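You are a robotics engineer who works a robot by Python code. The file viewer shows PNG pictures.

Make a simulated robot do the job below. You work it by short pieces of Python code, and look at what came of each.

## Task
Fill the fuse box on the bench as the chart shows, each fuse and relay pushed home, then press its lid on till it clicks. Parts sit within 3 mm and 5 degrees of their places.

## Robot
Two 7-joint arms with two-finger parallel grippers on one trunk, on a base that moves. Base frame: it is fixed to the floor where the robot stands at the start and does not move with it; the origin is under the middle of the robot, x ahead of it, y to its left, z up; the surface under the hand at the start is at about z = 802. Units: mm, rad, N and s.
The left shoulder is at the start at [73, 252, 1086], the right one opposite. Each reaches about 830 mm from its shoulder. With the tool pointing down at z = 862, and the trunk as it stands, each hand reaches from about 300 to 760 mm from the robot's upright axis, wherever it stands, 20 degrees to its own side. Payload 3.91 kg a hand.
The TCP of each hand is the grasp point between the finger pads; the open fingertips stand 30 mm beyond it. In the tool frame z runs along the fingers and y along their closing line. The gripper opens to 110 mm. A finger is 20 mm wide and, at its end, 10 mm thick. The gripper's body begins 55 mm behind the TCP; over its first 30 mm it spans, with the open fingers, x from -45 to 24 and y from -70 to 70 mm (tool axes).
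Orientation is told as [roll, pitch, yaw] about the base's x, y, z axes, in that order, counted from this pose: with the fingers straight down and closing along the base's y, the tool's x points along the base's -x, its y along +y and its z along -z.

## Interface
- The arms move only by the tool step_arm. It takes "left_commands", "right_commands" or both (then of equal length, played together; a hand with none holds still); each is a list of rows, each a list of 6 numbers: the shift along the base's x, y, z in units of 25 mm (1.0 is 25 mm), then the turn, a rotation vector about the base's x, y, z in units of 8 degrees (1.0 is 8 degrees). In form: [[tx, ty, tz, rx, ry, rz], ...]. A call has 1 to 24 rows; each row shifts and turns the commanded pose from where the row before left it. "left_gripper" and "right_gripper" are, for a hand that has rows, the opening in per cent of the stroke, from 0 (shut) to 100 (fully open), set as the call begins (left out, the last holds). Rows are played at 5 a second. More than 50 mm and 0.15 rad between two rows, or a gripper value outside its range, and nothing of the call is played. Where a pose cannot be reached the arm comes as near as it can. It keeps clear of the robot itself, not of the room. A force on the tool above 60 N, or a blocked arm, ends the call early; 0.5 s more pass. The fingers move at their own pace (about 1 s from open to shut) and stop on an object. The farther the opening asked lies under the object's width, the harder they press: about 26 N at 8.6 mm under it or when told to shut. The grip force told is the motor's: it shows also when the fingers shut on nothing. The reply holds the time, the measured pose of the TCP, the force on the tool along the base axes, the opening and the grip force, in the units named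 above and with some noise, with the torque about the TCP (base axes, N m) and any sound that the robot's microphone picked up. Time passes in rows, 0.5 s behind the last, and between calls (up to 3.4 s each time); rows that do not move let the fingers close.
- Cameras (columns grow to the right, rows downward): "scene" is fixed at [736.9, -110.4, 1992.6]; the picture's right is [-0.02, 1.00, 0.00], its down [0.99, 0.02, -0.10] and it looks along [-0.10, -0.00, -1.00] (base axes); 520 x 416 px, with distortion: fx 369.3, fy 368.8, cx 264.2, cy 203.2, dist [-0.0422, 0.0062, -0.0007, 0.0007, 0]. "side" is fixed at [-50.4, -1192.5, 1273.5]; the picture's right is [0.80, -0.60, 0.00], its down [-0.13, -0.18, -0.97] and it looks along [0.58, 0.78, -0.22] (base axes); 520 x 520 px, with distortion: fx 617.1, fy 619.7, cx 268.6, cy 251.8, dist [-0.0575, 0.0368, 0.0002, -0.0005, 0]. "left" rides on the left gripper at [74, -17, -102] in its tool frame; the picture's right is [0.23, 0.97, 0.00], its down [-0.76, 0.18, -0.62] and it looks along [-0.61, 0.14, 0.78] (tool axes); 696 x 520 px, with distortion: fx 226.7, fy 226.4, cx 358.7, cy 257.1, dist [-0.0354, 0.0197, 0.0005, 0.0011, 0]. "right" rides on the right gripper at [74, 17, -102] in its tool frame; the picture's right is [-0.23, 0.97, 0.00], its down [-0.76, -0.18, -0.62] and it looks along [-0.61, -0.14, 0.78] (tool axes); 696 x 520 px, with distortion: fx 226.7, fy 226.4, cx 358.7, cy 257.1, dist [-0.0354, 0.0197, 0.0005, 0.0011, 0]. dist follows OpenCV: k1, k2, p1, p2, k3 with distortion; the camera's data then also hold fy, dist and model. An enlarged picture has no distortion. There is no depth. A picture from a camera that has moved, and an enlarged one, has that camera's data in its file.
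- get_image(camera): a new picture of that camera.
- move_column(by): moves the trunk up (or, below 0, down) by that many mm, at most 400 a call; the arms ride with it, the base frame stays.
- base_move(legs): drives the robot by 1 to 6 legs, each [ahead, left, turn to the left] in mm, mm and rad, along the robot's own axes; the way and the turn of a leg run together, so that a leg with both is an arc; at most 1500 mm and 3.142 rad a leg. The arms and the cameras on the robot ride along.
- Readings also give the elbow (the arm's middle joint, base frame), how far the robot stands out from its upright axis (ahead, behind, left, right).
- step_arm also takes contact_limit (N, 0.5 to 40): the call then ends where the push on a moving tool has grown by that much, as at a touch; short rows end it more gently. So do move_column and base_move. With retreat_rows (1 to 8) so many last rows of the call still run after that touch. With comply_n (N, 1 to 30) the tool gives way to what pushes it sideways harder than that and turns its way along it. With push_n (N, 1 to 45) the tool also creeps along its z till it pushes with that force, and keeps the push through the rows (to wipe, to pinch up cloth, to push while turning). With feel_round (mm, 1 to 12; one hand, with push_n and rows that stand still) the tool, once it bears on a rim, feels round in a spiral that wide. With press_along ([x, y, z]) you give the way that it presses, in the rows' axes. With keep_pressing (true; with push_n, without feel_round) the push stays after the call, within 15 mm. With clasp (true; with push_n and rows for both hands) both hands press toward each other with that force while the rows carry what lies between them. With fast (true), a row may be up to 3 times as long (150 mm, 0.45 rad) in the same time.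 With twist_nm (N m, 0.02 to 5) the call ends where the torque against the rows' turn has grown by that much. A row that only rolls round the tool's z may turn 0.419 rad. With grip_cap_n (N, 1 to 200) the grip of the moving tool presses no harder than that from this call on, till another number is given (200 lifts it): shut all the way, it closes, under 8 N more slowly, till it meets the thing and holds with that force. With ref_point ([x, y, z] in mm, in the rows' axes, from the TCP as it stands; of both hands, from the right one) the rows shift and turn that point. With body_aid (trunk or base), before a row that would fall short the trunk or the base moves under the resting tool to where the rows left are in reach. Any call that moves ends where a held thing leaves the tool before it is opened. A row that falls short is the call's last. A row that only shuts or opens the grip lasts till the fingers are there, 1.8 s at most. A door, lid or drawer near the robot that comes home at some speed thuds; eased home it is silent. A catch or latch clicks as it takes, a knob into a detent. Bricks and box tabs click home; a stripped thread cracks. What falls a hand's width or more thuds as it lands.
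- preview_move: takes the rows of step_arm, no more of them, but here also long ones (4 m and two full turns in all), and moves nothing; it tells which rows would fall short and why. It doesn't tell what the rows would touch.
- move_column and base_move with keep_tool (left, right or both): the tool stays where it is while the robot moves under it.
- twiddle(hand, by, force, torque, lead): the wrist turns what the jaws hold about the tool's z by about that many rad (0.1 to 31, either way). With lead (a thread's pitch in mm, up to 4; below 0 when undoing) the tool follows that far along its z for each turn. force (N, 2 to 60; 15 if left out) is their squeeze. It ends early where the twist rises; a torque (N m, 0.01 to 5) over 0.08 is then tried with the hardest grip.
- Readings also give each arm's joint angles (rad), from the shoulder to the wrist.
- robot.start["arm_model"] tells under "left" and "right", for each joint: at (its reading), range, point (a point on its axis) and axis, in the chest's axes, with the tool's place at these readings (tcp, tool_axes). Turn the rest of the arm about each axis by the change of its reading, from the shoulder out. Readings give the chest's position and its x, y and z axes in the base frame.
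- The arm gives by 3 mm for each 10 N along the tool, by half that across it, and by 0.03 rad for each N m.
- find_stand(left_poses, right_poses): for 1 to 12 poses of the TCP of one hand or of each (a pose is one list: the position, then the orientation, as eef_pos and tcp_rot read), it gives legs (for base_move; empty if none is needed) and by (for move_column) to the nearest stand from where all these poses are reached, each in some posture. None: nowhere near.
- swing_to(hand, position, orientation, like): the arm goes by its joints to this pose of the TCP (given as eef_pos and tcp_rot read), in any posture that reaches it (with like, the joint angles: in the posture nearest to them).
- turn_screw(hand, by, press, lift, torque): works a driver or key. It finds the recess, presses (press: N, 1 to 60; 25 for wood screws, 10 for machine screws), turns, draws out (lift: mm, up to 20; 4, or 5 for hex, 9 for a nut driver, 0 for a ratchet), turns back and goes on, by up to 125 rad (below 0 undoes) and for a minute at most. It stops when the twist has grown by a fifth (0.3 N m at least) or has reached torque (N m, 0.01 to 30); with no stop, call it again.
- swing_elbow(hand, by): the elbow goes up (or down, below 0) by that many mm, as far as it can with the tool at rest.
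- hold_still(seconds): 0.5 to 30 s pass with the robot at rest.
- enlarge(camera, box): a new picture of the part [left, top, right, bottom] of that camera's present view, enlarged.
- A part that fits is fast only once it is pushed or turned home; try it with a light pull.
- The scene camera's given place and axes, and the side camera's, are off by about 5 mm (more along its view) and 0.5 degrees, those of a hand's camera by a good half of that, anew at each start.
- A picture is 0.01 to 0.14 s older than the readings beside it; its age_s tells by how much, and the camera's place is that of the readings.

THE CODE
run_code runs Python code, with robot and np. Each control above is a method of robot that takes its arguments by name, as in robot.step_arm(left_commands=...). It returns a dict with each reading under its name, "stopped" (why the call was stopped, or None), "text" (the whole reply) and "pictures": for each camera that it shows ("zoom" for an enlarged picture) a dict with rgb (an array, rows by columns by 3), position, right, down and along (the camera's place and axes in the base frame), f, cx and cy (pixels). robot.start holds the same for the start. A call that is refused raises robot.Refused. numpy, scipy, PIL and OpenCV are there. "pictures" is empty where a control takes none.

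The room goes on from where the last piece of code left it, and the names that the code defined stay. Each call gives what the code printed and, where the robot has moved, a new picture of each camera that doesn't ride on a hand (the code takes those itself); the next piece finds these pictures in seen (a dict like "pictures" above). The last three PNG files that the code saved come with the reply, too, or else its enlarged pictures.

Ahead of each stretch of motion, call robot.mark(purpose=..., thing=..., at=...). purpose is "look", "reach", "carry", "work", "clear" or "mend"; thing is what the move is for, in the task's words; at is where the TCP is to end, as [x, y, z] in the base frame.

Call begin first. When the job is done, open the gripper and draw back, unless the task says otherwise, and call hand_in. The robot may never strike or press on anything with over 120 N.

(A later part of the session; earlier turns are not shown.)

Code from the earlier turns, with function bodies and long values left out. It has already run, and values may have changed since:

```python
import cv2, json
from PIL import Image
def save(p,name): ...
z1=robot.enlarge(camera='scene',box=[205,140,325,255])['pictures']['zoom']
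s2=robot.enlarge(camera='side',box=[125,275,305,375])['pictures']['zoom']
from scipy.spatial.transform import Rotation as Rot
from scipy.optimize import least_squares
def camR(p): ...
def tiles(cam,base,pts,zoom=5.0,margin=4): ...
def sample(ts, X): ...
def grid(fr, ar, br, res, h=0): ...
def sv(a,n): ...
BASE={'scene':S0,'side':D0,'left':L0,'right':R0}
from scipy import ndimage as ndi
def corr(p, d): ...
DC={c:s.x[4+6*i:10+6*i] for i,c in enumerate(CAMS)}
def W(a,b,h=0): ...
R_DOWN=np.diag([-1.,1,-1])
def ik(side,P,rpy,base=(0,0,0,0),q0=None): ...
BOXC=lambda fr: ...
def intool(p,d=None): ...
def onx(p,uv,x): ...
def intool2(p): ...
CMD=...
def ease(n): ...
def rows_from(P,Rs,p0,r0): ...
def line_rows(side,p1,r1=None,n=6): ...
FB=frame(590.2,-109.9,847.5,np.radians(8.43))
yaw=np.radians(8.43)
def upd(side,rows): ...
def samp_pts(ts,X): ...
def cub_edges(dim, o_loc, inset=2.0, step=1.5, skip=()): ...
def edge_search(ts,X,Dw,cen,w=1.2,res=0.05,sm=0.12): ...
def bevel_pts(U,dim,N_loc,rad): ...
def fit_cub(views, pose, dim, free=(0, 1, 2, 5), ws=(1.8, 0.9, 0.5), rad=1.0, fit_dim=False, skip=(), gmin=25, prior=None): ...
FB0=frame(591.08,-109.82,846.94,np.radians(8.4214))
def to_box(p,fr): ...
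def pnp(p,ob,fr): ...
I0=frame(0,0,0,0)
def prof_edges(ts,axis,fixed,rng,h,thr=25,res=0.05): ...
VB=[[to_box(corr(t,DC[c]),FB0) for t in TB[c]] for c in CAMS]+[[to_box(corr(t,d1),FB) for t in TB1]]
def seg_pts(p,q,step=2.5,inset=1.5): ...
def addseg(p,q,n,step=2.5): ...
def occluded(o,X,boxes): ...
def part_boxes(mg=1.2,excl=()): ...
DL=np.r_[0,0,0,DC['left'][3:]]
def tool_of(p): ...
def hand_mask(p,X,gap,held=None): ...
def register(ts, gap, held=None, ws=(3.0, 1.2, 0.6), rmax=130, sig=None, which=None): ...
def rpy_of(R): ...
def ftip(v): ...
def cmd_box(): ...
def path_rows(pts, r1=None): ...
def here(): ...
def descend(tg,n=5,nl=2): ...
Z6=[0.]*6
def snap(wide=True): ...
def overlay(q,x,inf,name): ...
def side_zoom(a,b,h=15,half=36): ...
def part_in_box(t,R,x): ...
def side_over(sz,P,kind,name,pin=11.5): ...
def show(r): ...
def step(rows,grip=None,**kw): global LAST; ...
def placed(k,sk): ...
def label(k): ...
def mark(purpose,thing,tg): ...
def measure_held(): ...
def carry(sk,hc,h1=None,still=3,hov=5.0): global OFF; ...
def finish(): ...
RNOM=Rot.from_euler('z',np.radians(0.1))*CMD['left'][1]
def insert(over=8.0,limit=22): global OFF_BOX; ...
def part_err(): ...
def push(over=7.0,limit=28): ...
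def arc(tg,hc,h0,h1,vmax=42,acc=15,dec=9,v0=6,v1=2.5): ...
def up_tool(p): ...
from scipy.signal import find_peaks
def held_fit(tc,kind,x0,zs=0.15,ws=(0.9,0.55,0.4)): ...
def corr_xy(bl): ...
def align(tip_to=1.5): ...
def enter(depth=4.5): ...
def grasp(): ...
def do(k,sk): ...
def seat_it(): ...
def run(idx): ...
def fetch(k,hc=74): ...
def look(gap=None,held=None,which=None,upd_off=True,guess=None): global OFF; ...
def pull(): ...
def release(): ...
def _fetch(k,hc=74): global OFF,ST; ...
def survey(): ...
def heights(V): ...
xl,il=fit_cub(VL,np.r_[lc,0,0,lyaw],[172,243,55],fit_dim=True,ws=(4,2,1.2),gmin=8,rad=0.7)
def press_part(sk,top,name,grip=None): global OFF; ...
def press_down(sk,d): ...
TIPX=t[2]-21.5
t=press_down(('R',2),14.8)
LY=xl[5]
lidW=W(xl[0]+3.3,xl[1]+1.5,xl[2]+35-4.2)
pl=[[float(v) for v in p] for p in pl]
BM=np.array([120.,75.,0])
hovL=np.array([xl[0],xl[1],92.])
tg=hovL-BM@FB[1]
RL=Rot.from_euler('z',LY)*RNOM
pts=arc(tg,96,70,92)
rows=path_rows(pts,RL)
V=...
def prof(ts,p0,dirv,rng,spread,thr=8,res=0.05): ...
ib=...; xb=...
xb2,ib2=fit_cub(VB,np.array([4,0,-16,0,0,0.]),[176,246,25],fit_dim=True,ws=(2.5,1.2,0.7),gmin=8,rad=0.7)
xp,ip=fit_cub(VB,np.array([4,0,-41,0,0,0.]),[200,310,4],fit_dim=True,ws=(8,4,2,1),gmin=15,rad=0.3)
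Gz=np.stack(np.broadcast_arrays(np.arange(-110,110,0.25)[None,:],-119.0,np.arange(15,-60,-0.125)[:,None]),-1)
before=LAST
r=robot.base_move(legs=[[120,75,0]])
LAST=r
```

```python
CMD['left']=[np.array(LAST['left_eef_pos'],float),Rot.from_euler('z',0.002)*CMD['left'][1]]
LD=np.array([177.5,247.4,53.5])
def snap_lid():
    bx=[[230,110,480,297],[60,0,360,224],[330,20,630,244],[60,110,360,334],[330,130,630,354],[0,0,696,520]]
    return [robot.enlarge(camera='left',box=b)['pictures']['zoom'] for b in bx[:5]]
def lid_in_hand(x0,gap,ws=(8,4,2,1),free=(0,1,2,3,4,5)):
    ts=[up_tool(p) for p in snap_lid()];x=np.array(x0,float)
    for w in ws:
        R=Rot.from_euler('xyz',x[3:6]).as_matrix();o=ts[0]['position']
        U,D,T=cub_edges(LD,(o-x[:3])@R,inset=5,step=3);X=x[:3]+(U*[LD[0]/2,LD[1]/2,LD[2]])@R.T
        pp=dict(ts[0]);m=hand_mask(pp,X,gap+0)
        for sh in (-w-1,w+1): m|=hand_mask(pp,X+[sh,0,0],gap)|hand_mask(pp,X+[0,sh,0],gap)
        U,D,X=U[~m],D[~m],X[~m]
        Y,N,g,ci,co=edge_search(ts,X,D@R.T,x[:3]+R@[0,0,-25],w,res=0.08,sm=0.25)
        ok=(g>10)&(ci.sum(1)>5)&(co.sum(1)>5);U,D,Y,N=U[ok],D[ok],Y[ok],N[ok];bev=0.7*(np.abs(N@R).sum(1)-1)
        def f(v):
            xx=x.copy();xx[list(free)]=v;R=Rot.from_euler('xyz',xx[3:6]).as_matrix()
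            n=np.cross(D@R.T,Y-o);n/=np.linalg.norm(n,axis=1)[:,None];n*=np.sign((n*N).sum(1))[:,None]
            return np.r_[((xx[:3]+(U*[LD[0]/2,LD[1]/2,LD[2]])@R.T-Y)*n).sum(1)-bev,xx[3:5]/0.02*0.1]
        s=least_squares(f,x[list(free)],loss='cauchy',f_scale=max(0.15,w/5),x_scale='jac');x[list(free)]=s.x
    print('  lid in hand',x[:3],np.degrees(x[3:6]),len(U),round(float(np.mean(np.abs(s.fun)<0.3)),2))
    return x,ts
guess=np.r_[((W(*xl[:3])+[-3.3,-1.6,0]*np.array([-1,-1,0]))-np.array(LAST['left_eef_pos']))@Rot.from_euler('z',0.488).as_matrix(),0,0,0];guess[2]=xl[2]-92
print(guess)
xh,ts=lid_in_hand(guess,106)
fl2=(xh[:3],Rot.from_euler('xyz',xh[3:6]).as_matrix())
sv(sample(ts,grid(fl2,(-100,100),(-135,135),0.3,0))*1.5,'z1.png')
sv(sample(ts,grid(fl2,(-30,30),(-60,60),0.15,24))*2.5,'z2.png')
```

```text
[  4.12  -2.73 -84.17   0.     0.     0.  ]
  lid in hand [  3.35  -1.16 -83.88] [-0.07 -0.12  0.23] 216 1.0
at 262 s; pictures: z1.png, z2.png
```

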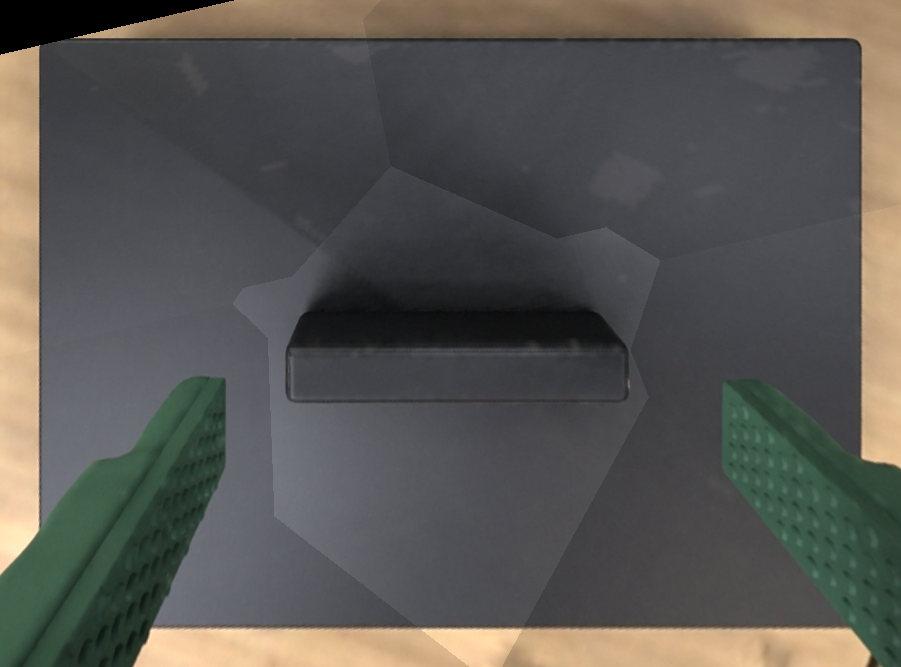

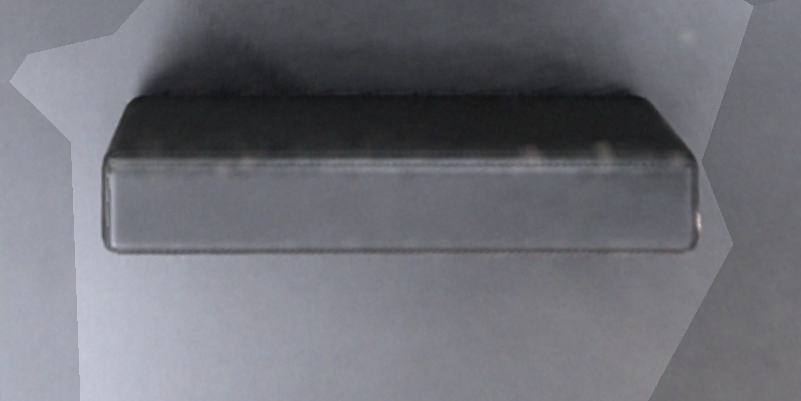

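```python
dw=CMD['left'][1].as_matrix()@np.array([xh[0],xh[1]-0.15,0])+[0,0,xh[2]+36.3]
tg=here()+dw@FB[1]
mark('reach','lid',tg)
r=step(path_rows(descend(tg,6,3),Rot.from_euler('z',xh[5])*CMD['left'][1]),contact_limit=6)
assert r['stopped'] is None
r=step([Z6],grip=0)
xh,ts=lid_in_hand([0,0,-36.3,0,0,0],r['left_finger_gap'],ws=(4,2,1))
save(robot.get_image(camera='left')['pictures']['left'],'z1.png')
```

```text
t 264.1 z 887.2 F [-0.2, 0.8, 0.2] T [-0.02, 0.01, 0.0] gap 106.4 gf 0.1 stop None []
 t 265.1 z 887.2 F [-0.4, 0.2, -0.3] T [-0.1, -0.13, 0.01] gap 89.8 gf 25.8 stop None []
  lid in hand [  0.28  -0.5  -37.87] [0.27 0.   0.19] 141 0.99
at 265 s; pictures: scene, side, z1.png
```

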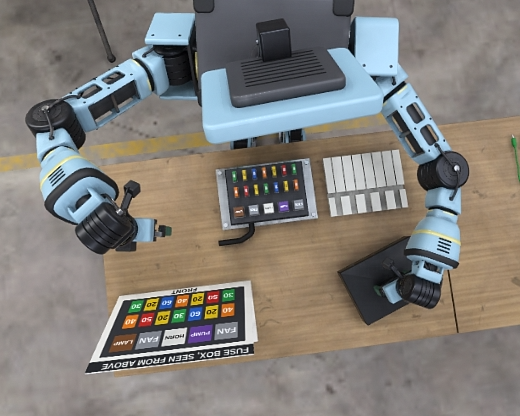

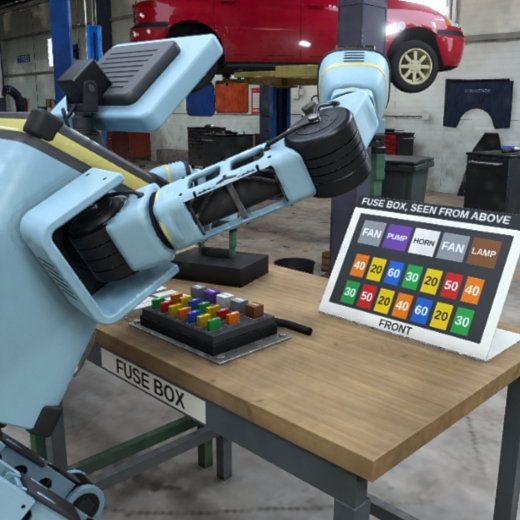

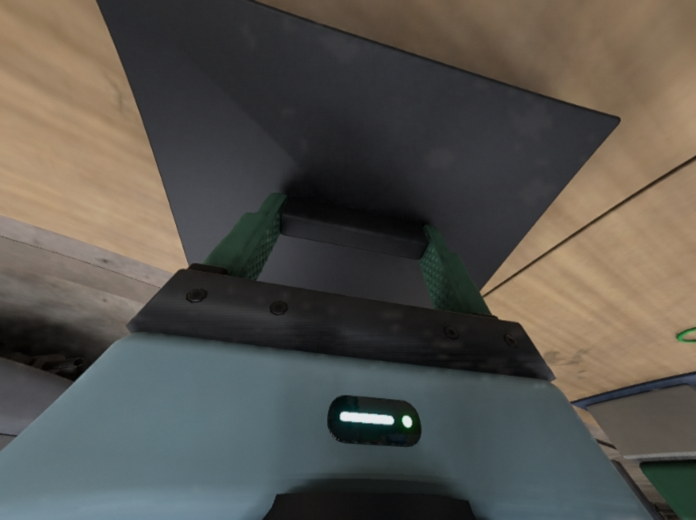

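```python
Rz=Rot.from_euler('z',xl[5]-xh[5]).as_matrix()
tnow=xl[:3]-Rz@xh[:3];OFF=tnow-cmd_box();print('OFF',OFF)
RB=Rot.from_euler('z',-xl[5])*CMD['left'][1]
tg=np.array([4,0,31+53.5])-xh[:3]
mark('carry','lid',np.array([4,0,36.5])-xh[:3])
pts=arc(tg,134,70,tg[2]+3,vmax=38,acc=11,dec=7)
p0,r0=CMD['left'];n=len(pts);dv=(RB*r0.inv()).as_rotvec();u=np.r_[0,0,ease(n-4),1,1]
rows=rows_from([FB[0]+FB[1]@(p-OFF) for p in pts],[Rot.from_rotvec(dv*v)*r0 for v in u],p0,r0)
print(n,robot.preview_move(left_commands=[[float(v) for v in w] for w in rows])['text'])
r=step(rows+[Z6])
xh,ts=lid_in_hand(xh,r['left_finger_gap'],ws=(4,2,1))
save(robot.get_image(camera='left')['pictures']['left'],'z1.png')
save(side_zoom(4,0,30,80),'z2.png')
save(robot.get_image(camera='right')['pictures']['right'],'z3.png')
```

```text
OFF [-2.72 -1.81  6.59]
18 every row is in reach
 t 269.0 z 963.0 F [0.6, 0.4, -1.2] T [0.02, -0.03, -0.01] gap 89.7 gf 26.0 stop None []
  lid in hand [  0.29  -0.24 -37.87] [0.14 0.   0.2 ] 142 0.99
at 269 s; pictures: scene, side, z1.png, z2.png, z3.png
```

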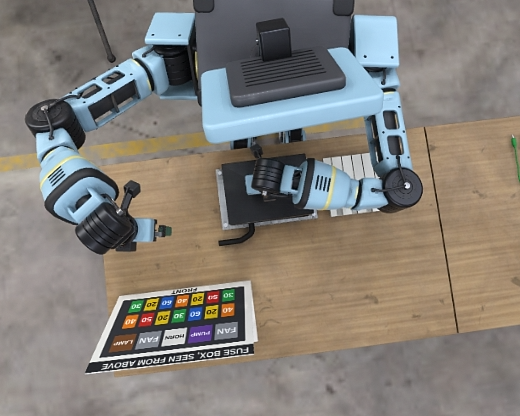

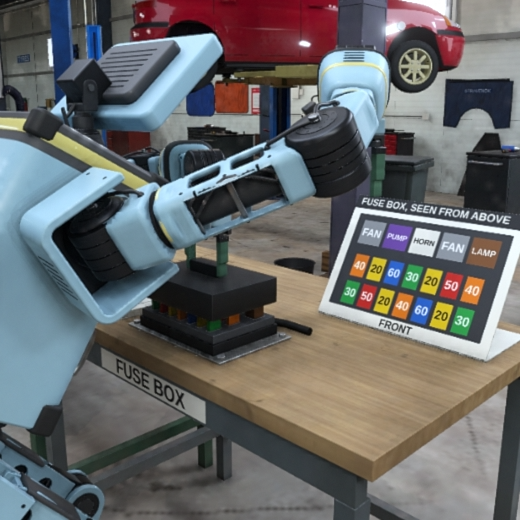

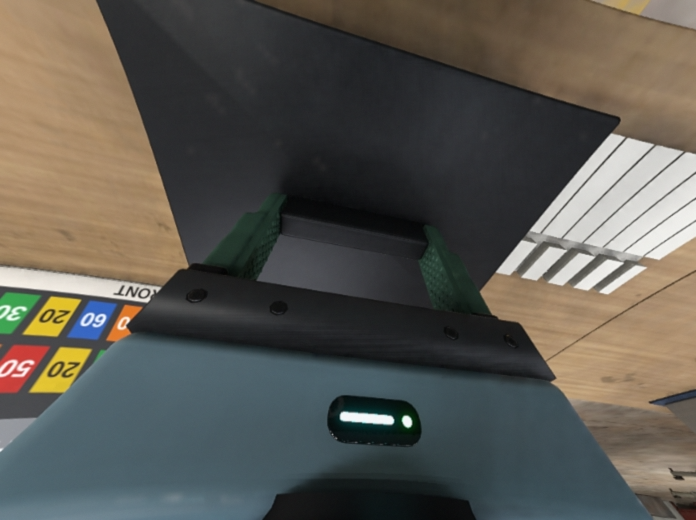

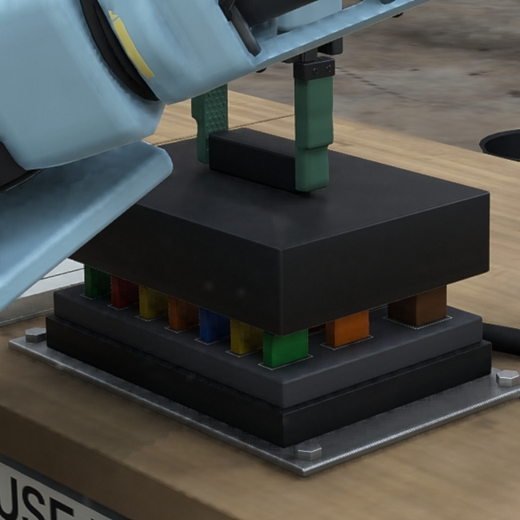

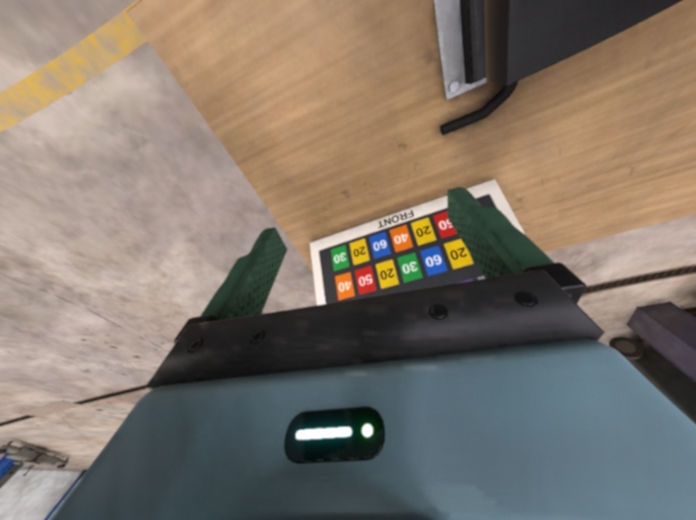

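```python
def lid_fixed(x0,ws=(4,2,1.2,0.8),name=None):
    c=np.array([[4+i*100,j*135,h] for i in(-1,1) for j in(-1,1) for h in (x0[2]+5,-45)]);cw=FB0[0]+c@FB0[1].T
    VV=[[to_box(corr(t,DC[c_]),FB0) for t in tiles(c_,BASE[c_],cw,zoom=5.0)] for c_ in ('scene','side')]
    x,i=fit_cub(VV,np.array(x0,float),LD,free=(0,1,2,3,4,5),ws=ws,gmin=10,rad=0.7,prior=[(3,0,0.002),(4,0,0.002)])
    print('  lid (fixed cams): off',x[:2]-[4,0],'rim h',round(x[2]-LD[2],2),'rpy',np.degrees(x[3:6]),i['n'],round(i['inl'],2))
    if name:
        G=grid(I0,(-100,108),(-140,140),0.3,x[2]);im=np.clip(sample(VV[0],G)*1.4,0,255).astype(np.uint8).copy()
        R=Rot.from_euler('xyz',x[3:6]).as_matrix()
        P=x[:3]+np.array([[-1,-1,0],[-1,1,0],[1,1,0],[1,-1,0]])*LD/2@R.T
        for p in P: cv2.drawMarker(im,(int(round((p[1]+140)/0.3)),int(round((p[0]+100)/0.3))),(255,255,0),cv2.MARKER_CROSS,14)
        Image.fromarray(im).save(name)
    return x,VV
def lid_by_hand(xh):
    bx=[[470,110,696,279],[480,180,660,315]];ts=[robot.enlarge(camera='left',box=b)['pictures']['zoom'] for b in bx]
    Rc=FB[1].T@CMD['left'][1].as_matrix()@R_DOWN;tg=here();tb=[]
    for p in ts:
        q=intool(p,DL);q['position']=tg+Rc@q['position'];q['right'],q['down'],q['along']=camR(q)@Rc.T;tb.append(q)
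    d,inf=register(tb,90,rmax=480,which='tray',ws=(5,2.5,1.2,0.8),sig=np.array([3,3,3,.003,.003,.003]))
    t,R=tool_of(corr(tb[0],d));Ru=R@R_DOWN;P=t+Ru@xh[:3];Rl=Ru@Rot.from_euler('xyz',xh[3:6]).as_matrix()
    print('  lid (hand cam): off',P[:2]-[4,0],'rim h',round(P[2]-LD[2],2),'rpy',np.degrees(Rot.from_matrix(Rl).as_euler('xyz')),inf)
    return P
x,VV=lid_fixed([4,0,82,0,0,0],name='z1.png')
lid_by_hand(xh);print(LAST['left_tcp_rot'],LAST['left_eef_pos'],CMD['left'][0])
```

```text
lid (fixed cams): off [0.3  1.62] rim h 29.41 rpy [0.04 0.03 0.5 ] 1071 0.52
  lid (hand cam): off [-0.44  0.86] rim h 30.09 rpy [ 0.19 -0.02  0.26] {'n': 550, 'of': 770, 'med': 0.067, 'inl': 0.99}
[0.002, 0.0, 0.149] [596.2, -106.5, 963.0] [ 596.23 -106.67  963.29]
at 269 s; pictures: z1.png
```

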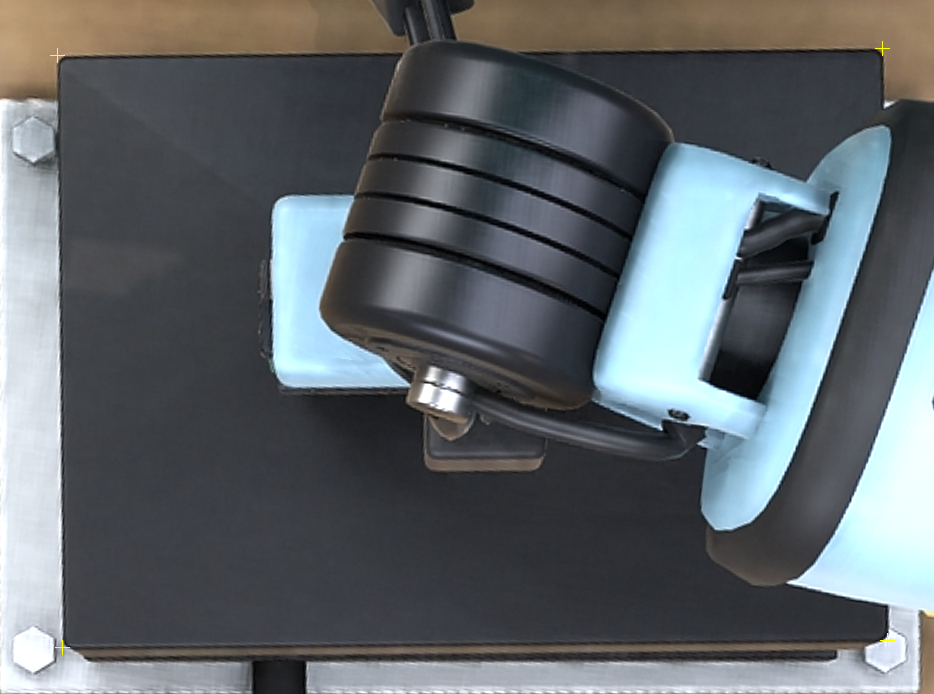

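```python
tg=here()+[-0.1,-1.4,-(29.6-2.8)]
r=step(path_rows(descend(tg,5,2),Rot.from_euler('z',np.radians(-0.45))*CMD['left'][1]),contact_limit=6)
x,VV=lid_fixed([4,0,56.5,0,0,0],ws=(3,1.5,0.9,0.7),name='z1.png')
xh,ts=lid_in_hand(xh,r['left_finger_gap'],ws=(2,1));lid_by_hand(xh)
save(side_zoom(-84,-123,-5,22),'z2.png');save(side_zoom(92,-123,-5,22),'z3.png')
```

```text
t 270.6 z 937.9 F [0.0, 0.5, -2.6] T [0.0, 0.0, 0.0] gap 89.7 gf 26.0 stop None []
  lid (fixed cams): off [0.61 0.89] rim h 3.78 rpy [ 0.05 -0.07 -0.45] 1063 0.69
  lid in hand [  0.33  -0.62 -37.93] [0.33 0.01 0.19] 142 1.0
  lid (hand cam): off [ 0.15 -0.03] rim h 4.31 rpy [ 0.4  -0.02 -0.53] {'n': 580, 'of': 774, 'med': 0.064, 'inl': 0.99}
at 271 s; pictures: scene, side, z1.png, z2.png, z3.png
```

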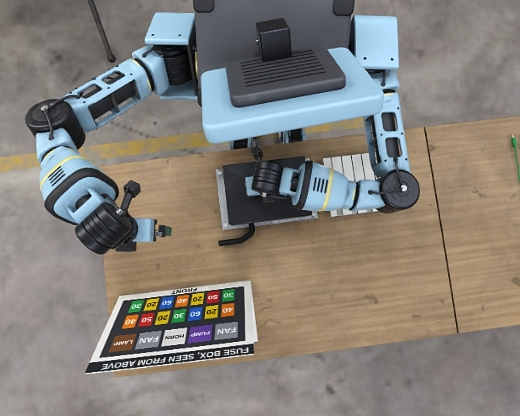

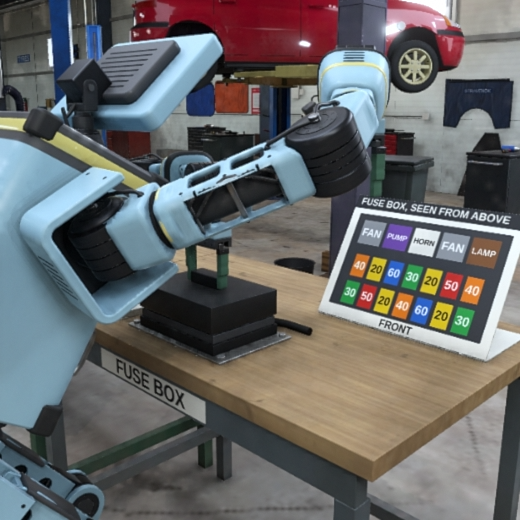

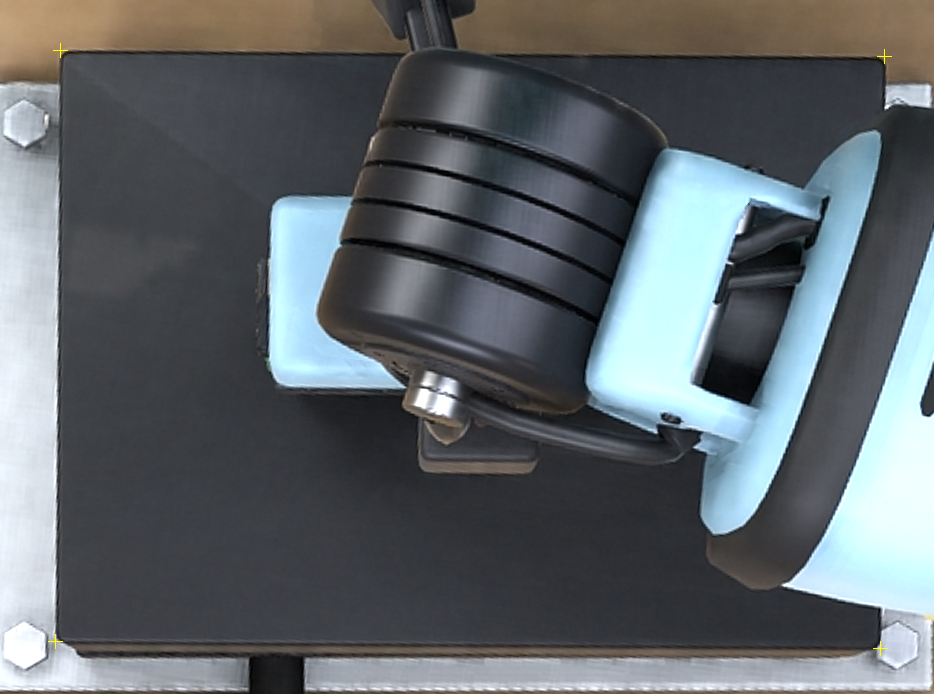

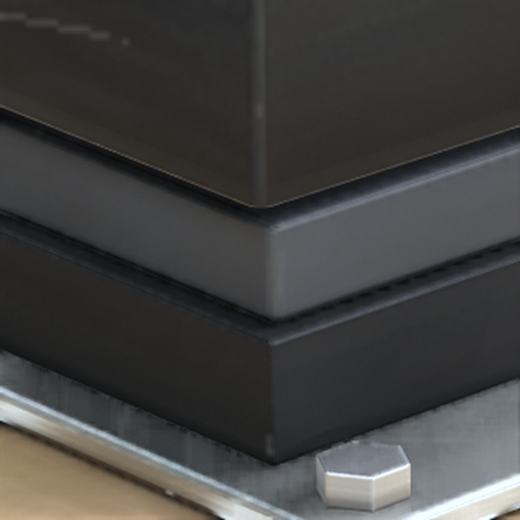

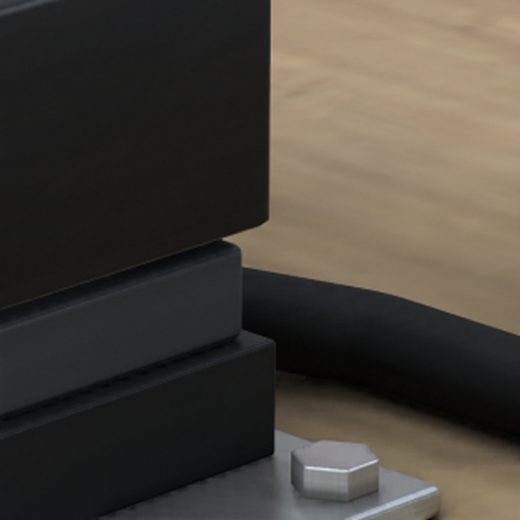

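```python
mark('work','lid onto the box',np.array([4,0,36.5])-xh[:3])
p=here();dl=np.array([-0.45,-0.6,0])
rows=path_rows([p+dl-[0,0,z] for z in (1,4,7,10,13)]);rows[0][5]=0.28/8
r=step(rows+[Z6],contact_limit=8)
if r['stopped']: CMD['left'][0][2]=r['left_eef_pos'][2]-0.5
z0=(r['left_eef_pos'][2]-937.9)+57.3
x,VV=lid_fixed([4,0,z0,0,0,0],ws=(3,1.5,0.9,0.7))
xh,ts=lid_in_hand(xh,r['left_finger_gap'],ws=(2,1))
save(side_zoom(4,0,10,80),'z1.png');save(side_zoom(-84,-123,-5,22),'z2.png');save(side_zoom(92,-123,-5,22),'z3.png')
```

```text
t 272.2 z 924.5 F [-0.1, 0.7, -2.4] T [0.0, 0.01, 0.0] gap 89.7 gf 25.9 stop None []
  lid (fixed cams): off [0.5  0.92] rim h -10.16 rpy [ 0.01 -0.07 -0.01] 1100 0.57
  lid in hand [  0.3   -0.15 -37.85] [0.08 0.01 0.2 ] 142 0.99
at 272 s; pictures: scene, side, z1.png, z2.png, z3.png
```

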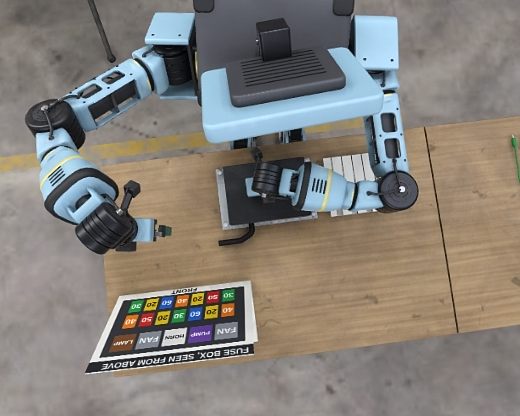

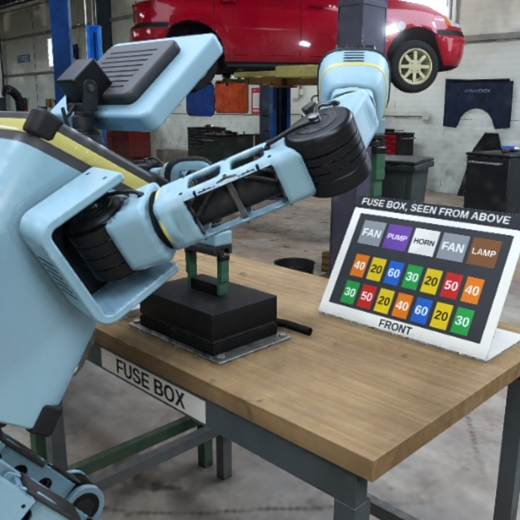

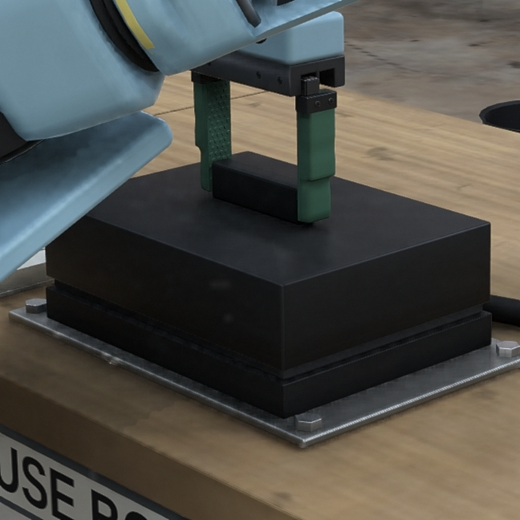

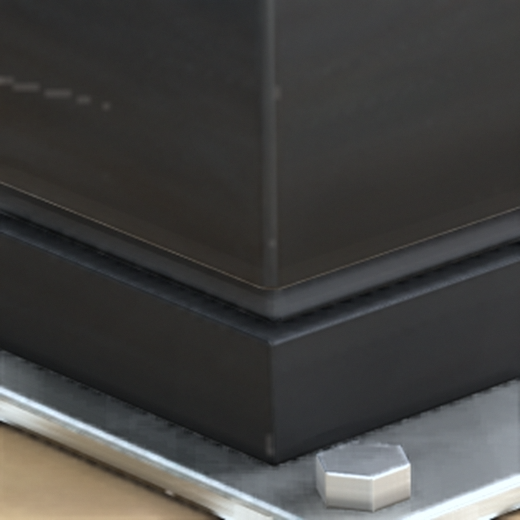

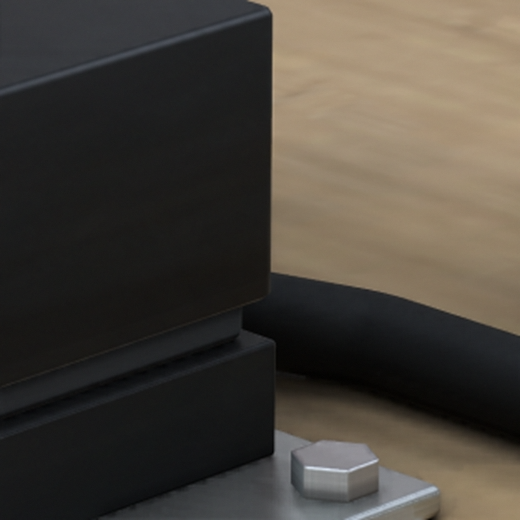

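```python
p=here();dl=np.array([-0.25,-0.45,0])
r=step(path_rows([p+dl-[0,0,3.0*i] for i in range(1,7)])+[Z6,Z6],contact_limit=38)
if r['stopped']: CMD['left'][0][2]=r['left_eef_pos'][2]-0.5
z0=(r['left_eef_pos'][2]-924.5)+43.4
xh,ts=lid_in_hand(xh,r['left_finger_gap'],ws=(4,2,1))
x,VV=lid_fixed([4,0,max(z0,36.5),0,0,0],ws=(3,1.5,0.9,0.7))
save(side_zoom(4,0,10,80),'z1.png');save(side_zoom(-84,-123,-5,22),'z2.png');save(side_zoom(92,-123,-5,22),'z3.png')
```

```text
t 273.9 z 916.0 F [-0.4, 6.2, 21.2] T [0.06, 0.18, -0.07] gap 89.8 gf 26.4 stop None ['heard: snap']
  lid in hand [  0.55   1.36 -35.13] [0.32 0.12 0.16] 141 0.99
  lid (fixed cams): off [ 0.01 -0.11] rim h -17.85 rpy [0.02 0.04 0.14] 1108 0.57
at 274 s; pictures: scene, side, z1.png, z2.png, z3.png
```

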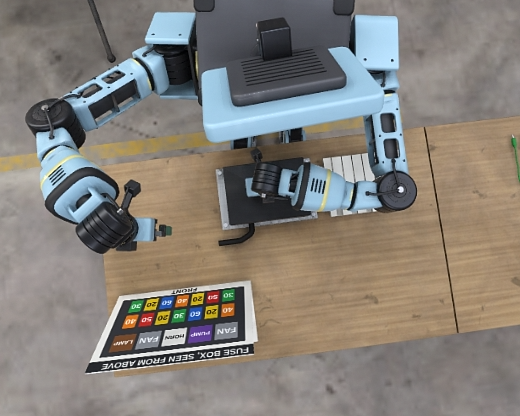

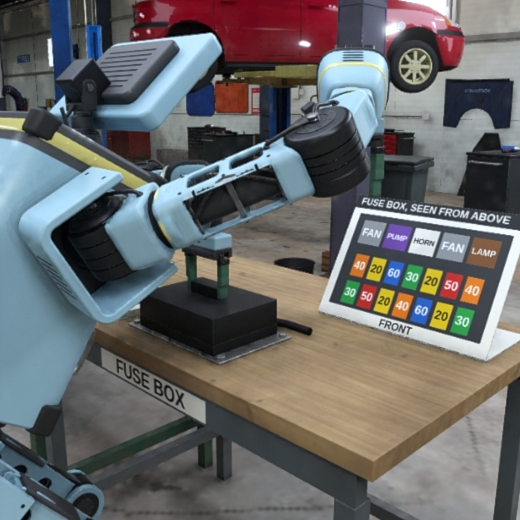

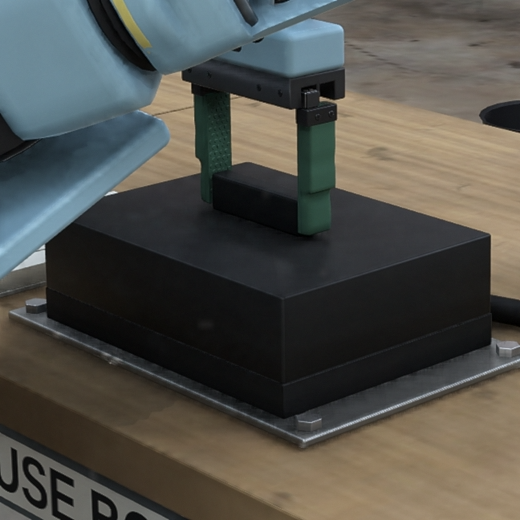

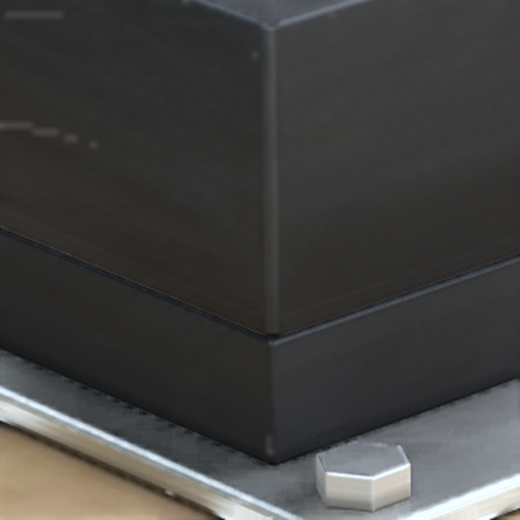

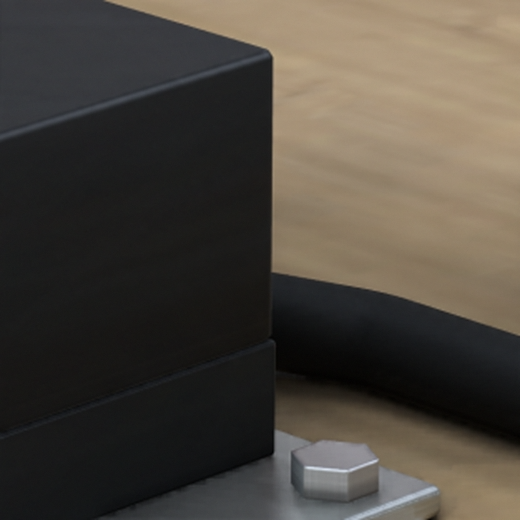

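```python
p=here()
r=step(path_rows([p+[0,0.4,5.5],p+[0,0.8,10.3]])+[Z6,Z6])
if r['left_force'][2]>-4.8: r=step(path_rows([here()+[0,0,min(2.5,(r['left_force'][2]+6)/2.3)]])+[Z6,Z6])
x,VV=lid_fixed([4,0,35.8,0,0,0],ws=(2,1.2,0.7))
save(side_zoom(-84,-123,-5,22),'z2.png');save(side_zoom(-84,110,-5,22),'z3.png')
```

```text
t 274.8 z 916.0 F [-3.0, 0.6, -0.4] T [0.07, -0.05, 0.01] gap 89.8 gf 25.4 stop None []
 t 275.5 z 916.0 F [-1.1, 4.2, -7.3] T [-0.02, -0.07, 0.01] gap 89.8 gf 25.7 stop None []
  lid (fixed cams): off [ 0.01 -0.12] rim h -17.84 rpy [0.02 0.05 0.14] 1107 0.56
at 276 s; pictures: scene, side, z2.png, z3.png
```

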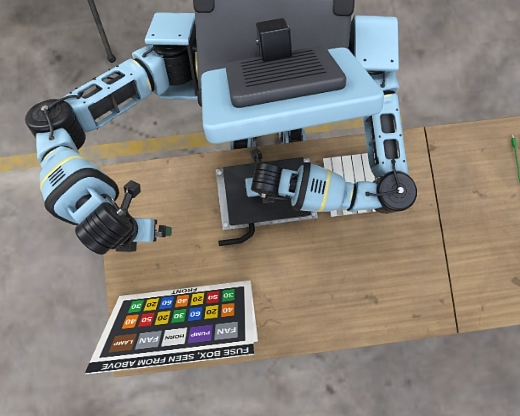

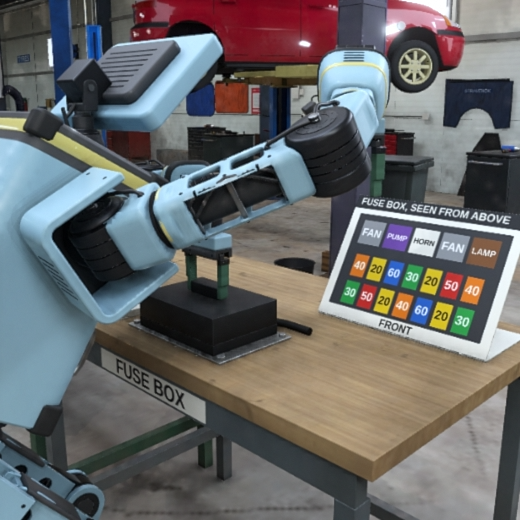

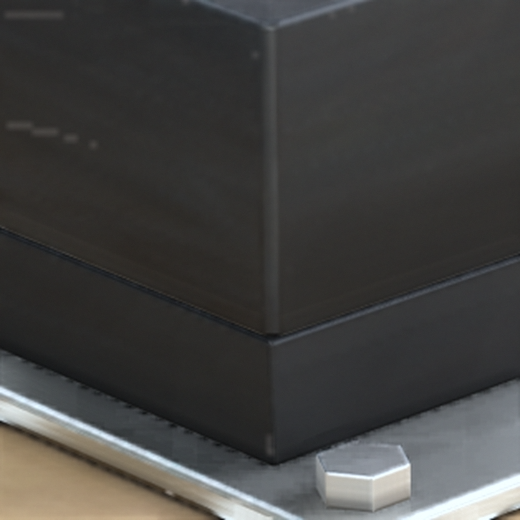

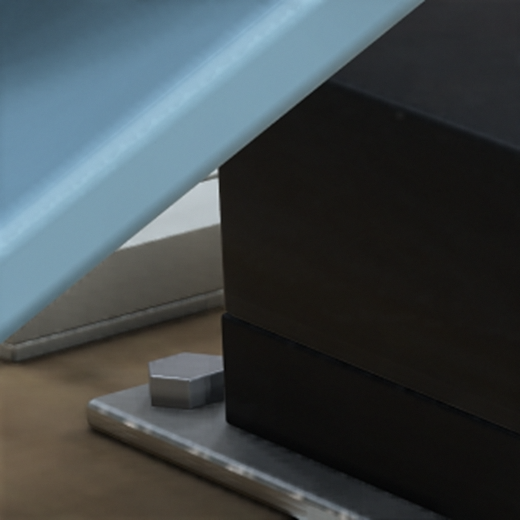

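```python
tg=np.array([40,230,175.])
mark('clear','lid',tg)
pts=arc(tg,175,125,175,vmax=38,acc=12,dec=10);rows=path_rows(pts)
print(robot.preview_move(left_commands=[[float(v) for v in w] for w in rows])['text'])
r=step([Z6],grip=110)
assert r['left_finger_gap']>105
r=step(rows)
x,VV=lid_fixed([4,0,35.8,0,0,0],ws=(2,1.2,0.7),name='z1.png')
save(side_zoom(4,0,10,80),'z2.png')
```

```text
every row is in reach
 t 276.5 z 916.3 F [-1.1, 0.0, -0.3] T [-0.03, 0.04, 0.02] gap 109.7 gf 0.1 stop None []
 t 279.1 z 1016.0 F [-0.6, -0.1, 0.2] T [-0.04, -0.01, -0.01] gap 109.7 gf 0.0 stop None []
  lid (fixed cams): off [0.01 0.02] rim h -17.87 rpy [0.02 0.04 0.14] 1214 0.52
at 279 s; pictures: scene, side, z1.png, z2.png
```

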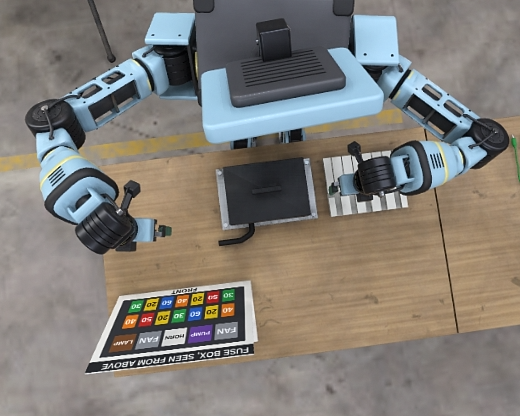

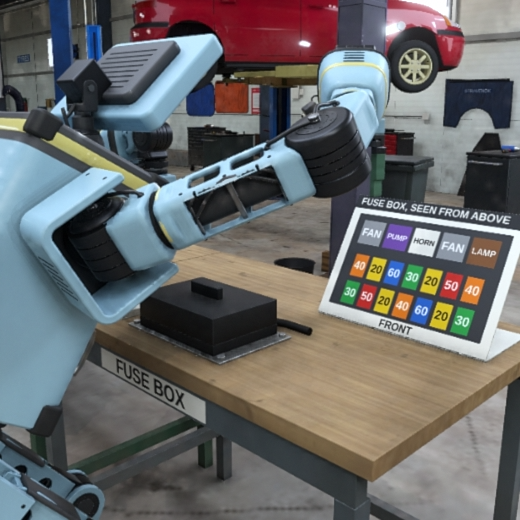

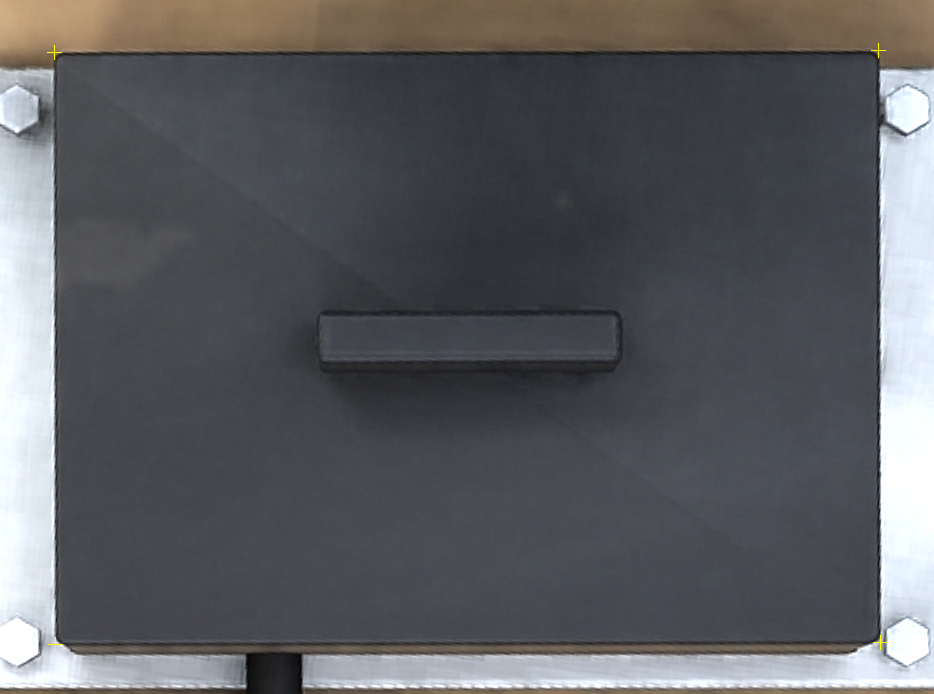

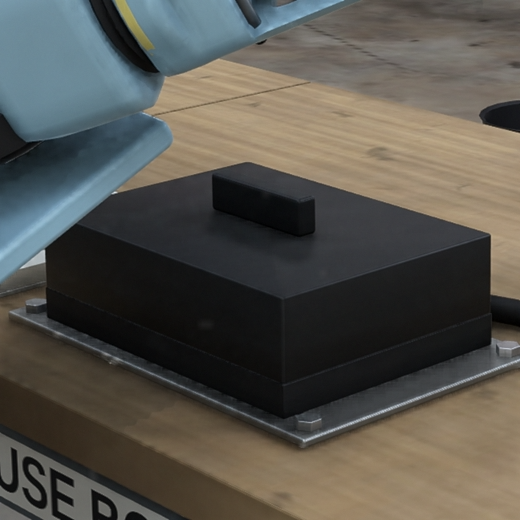

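Request:
hand_in()

```text
Handed in.
```

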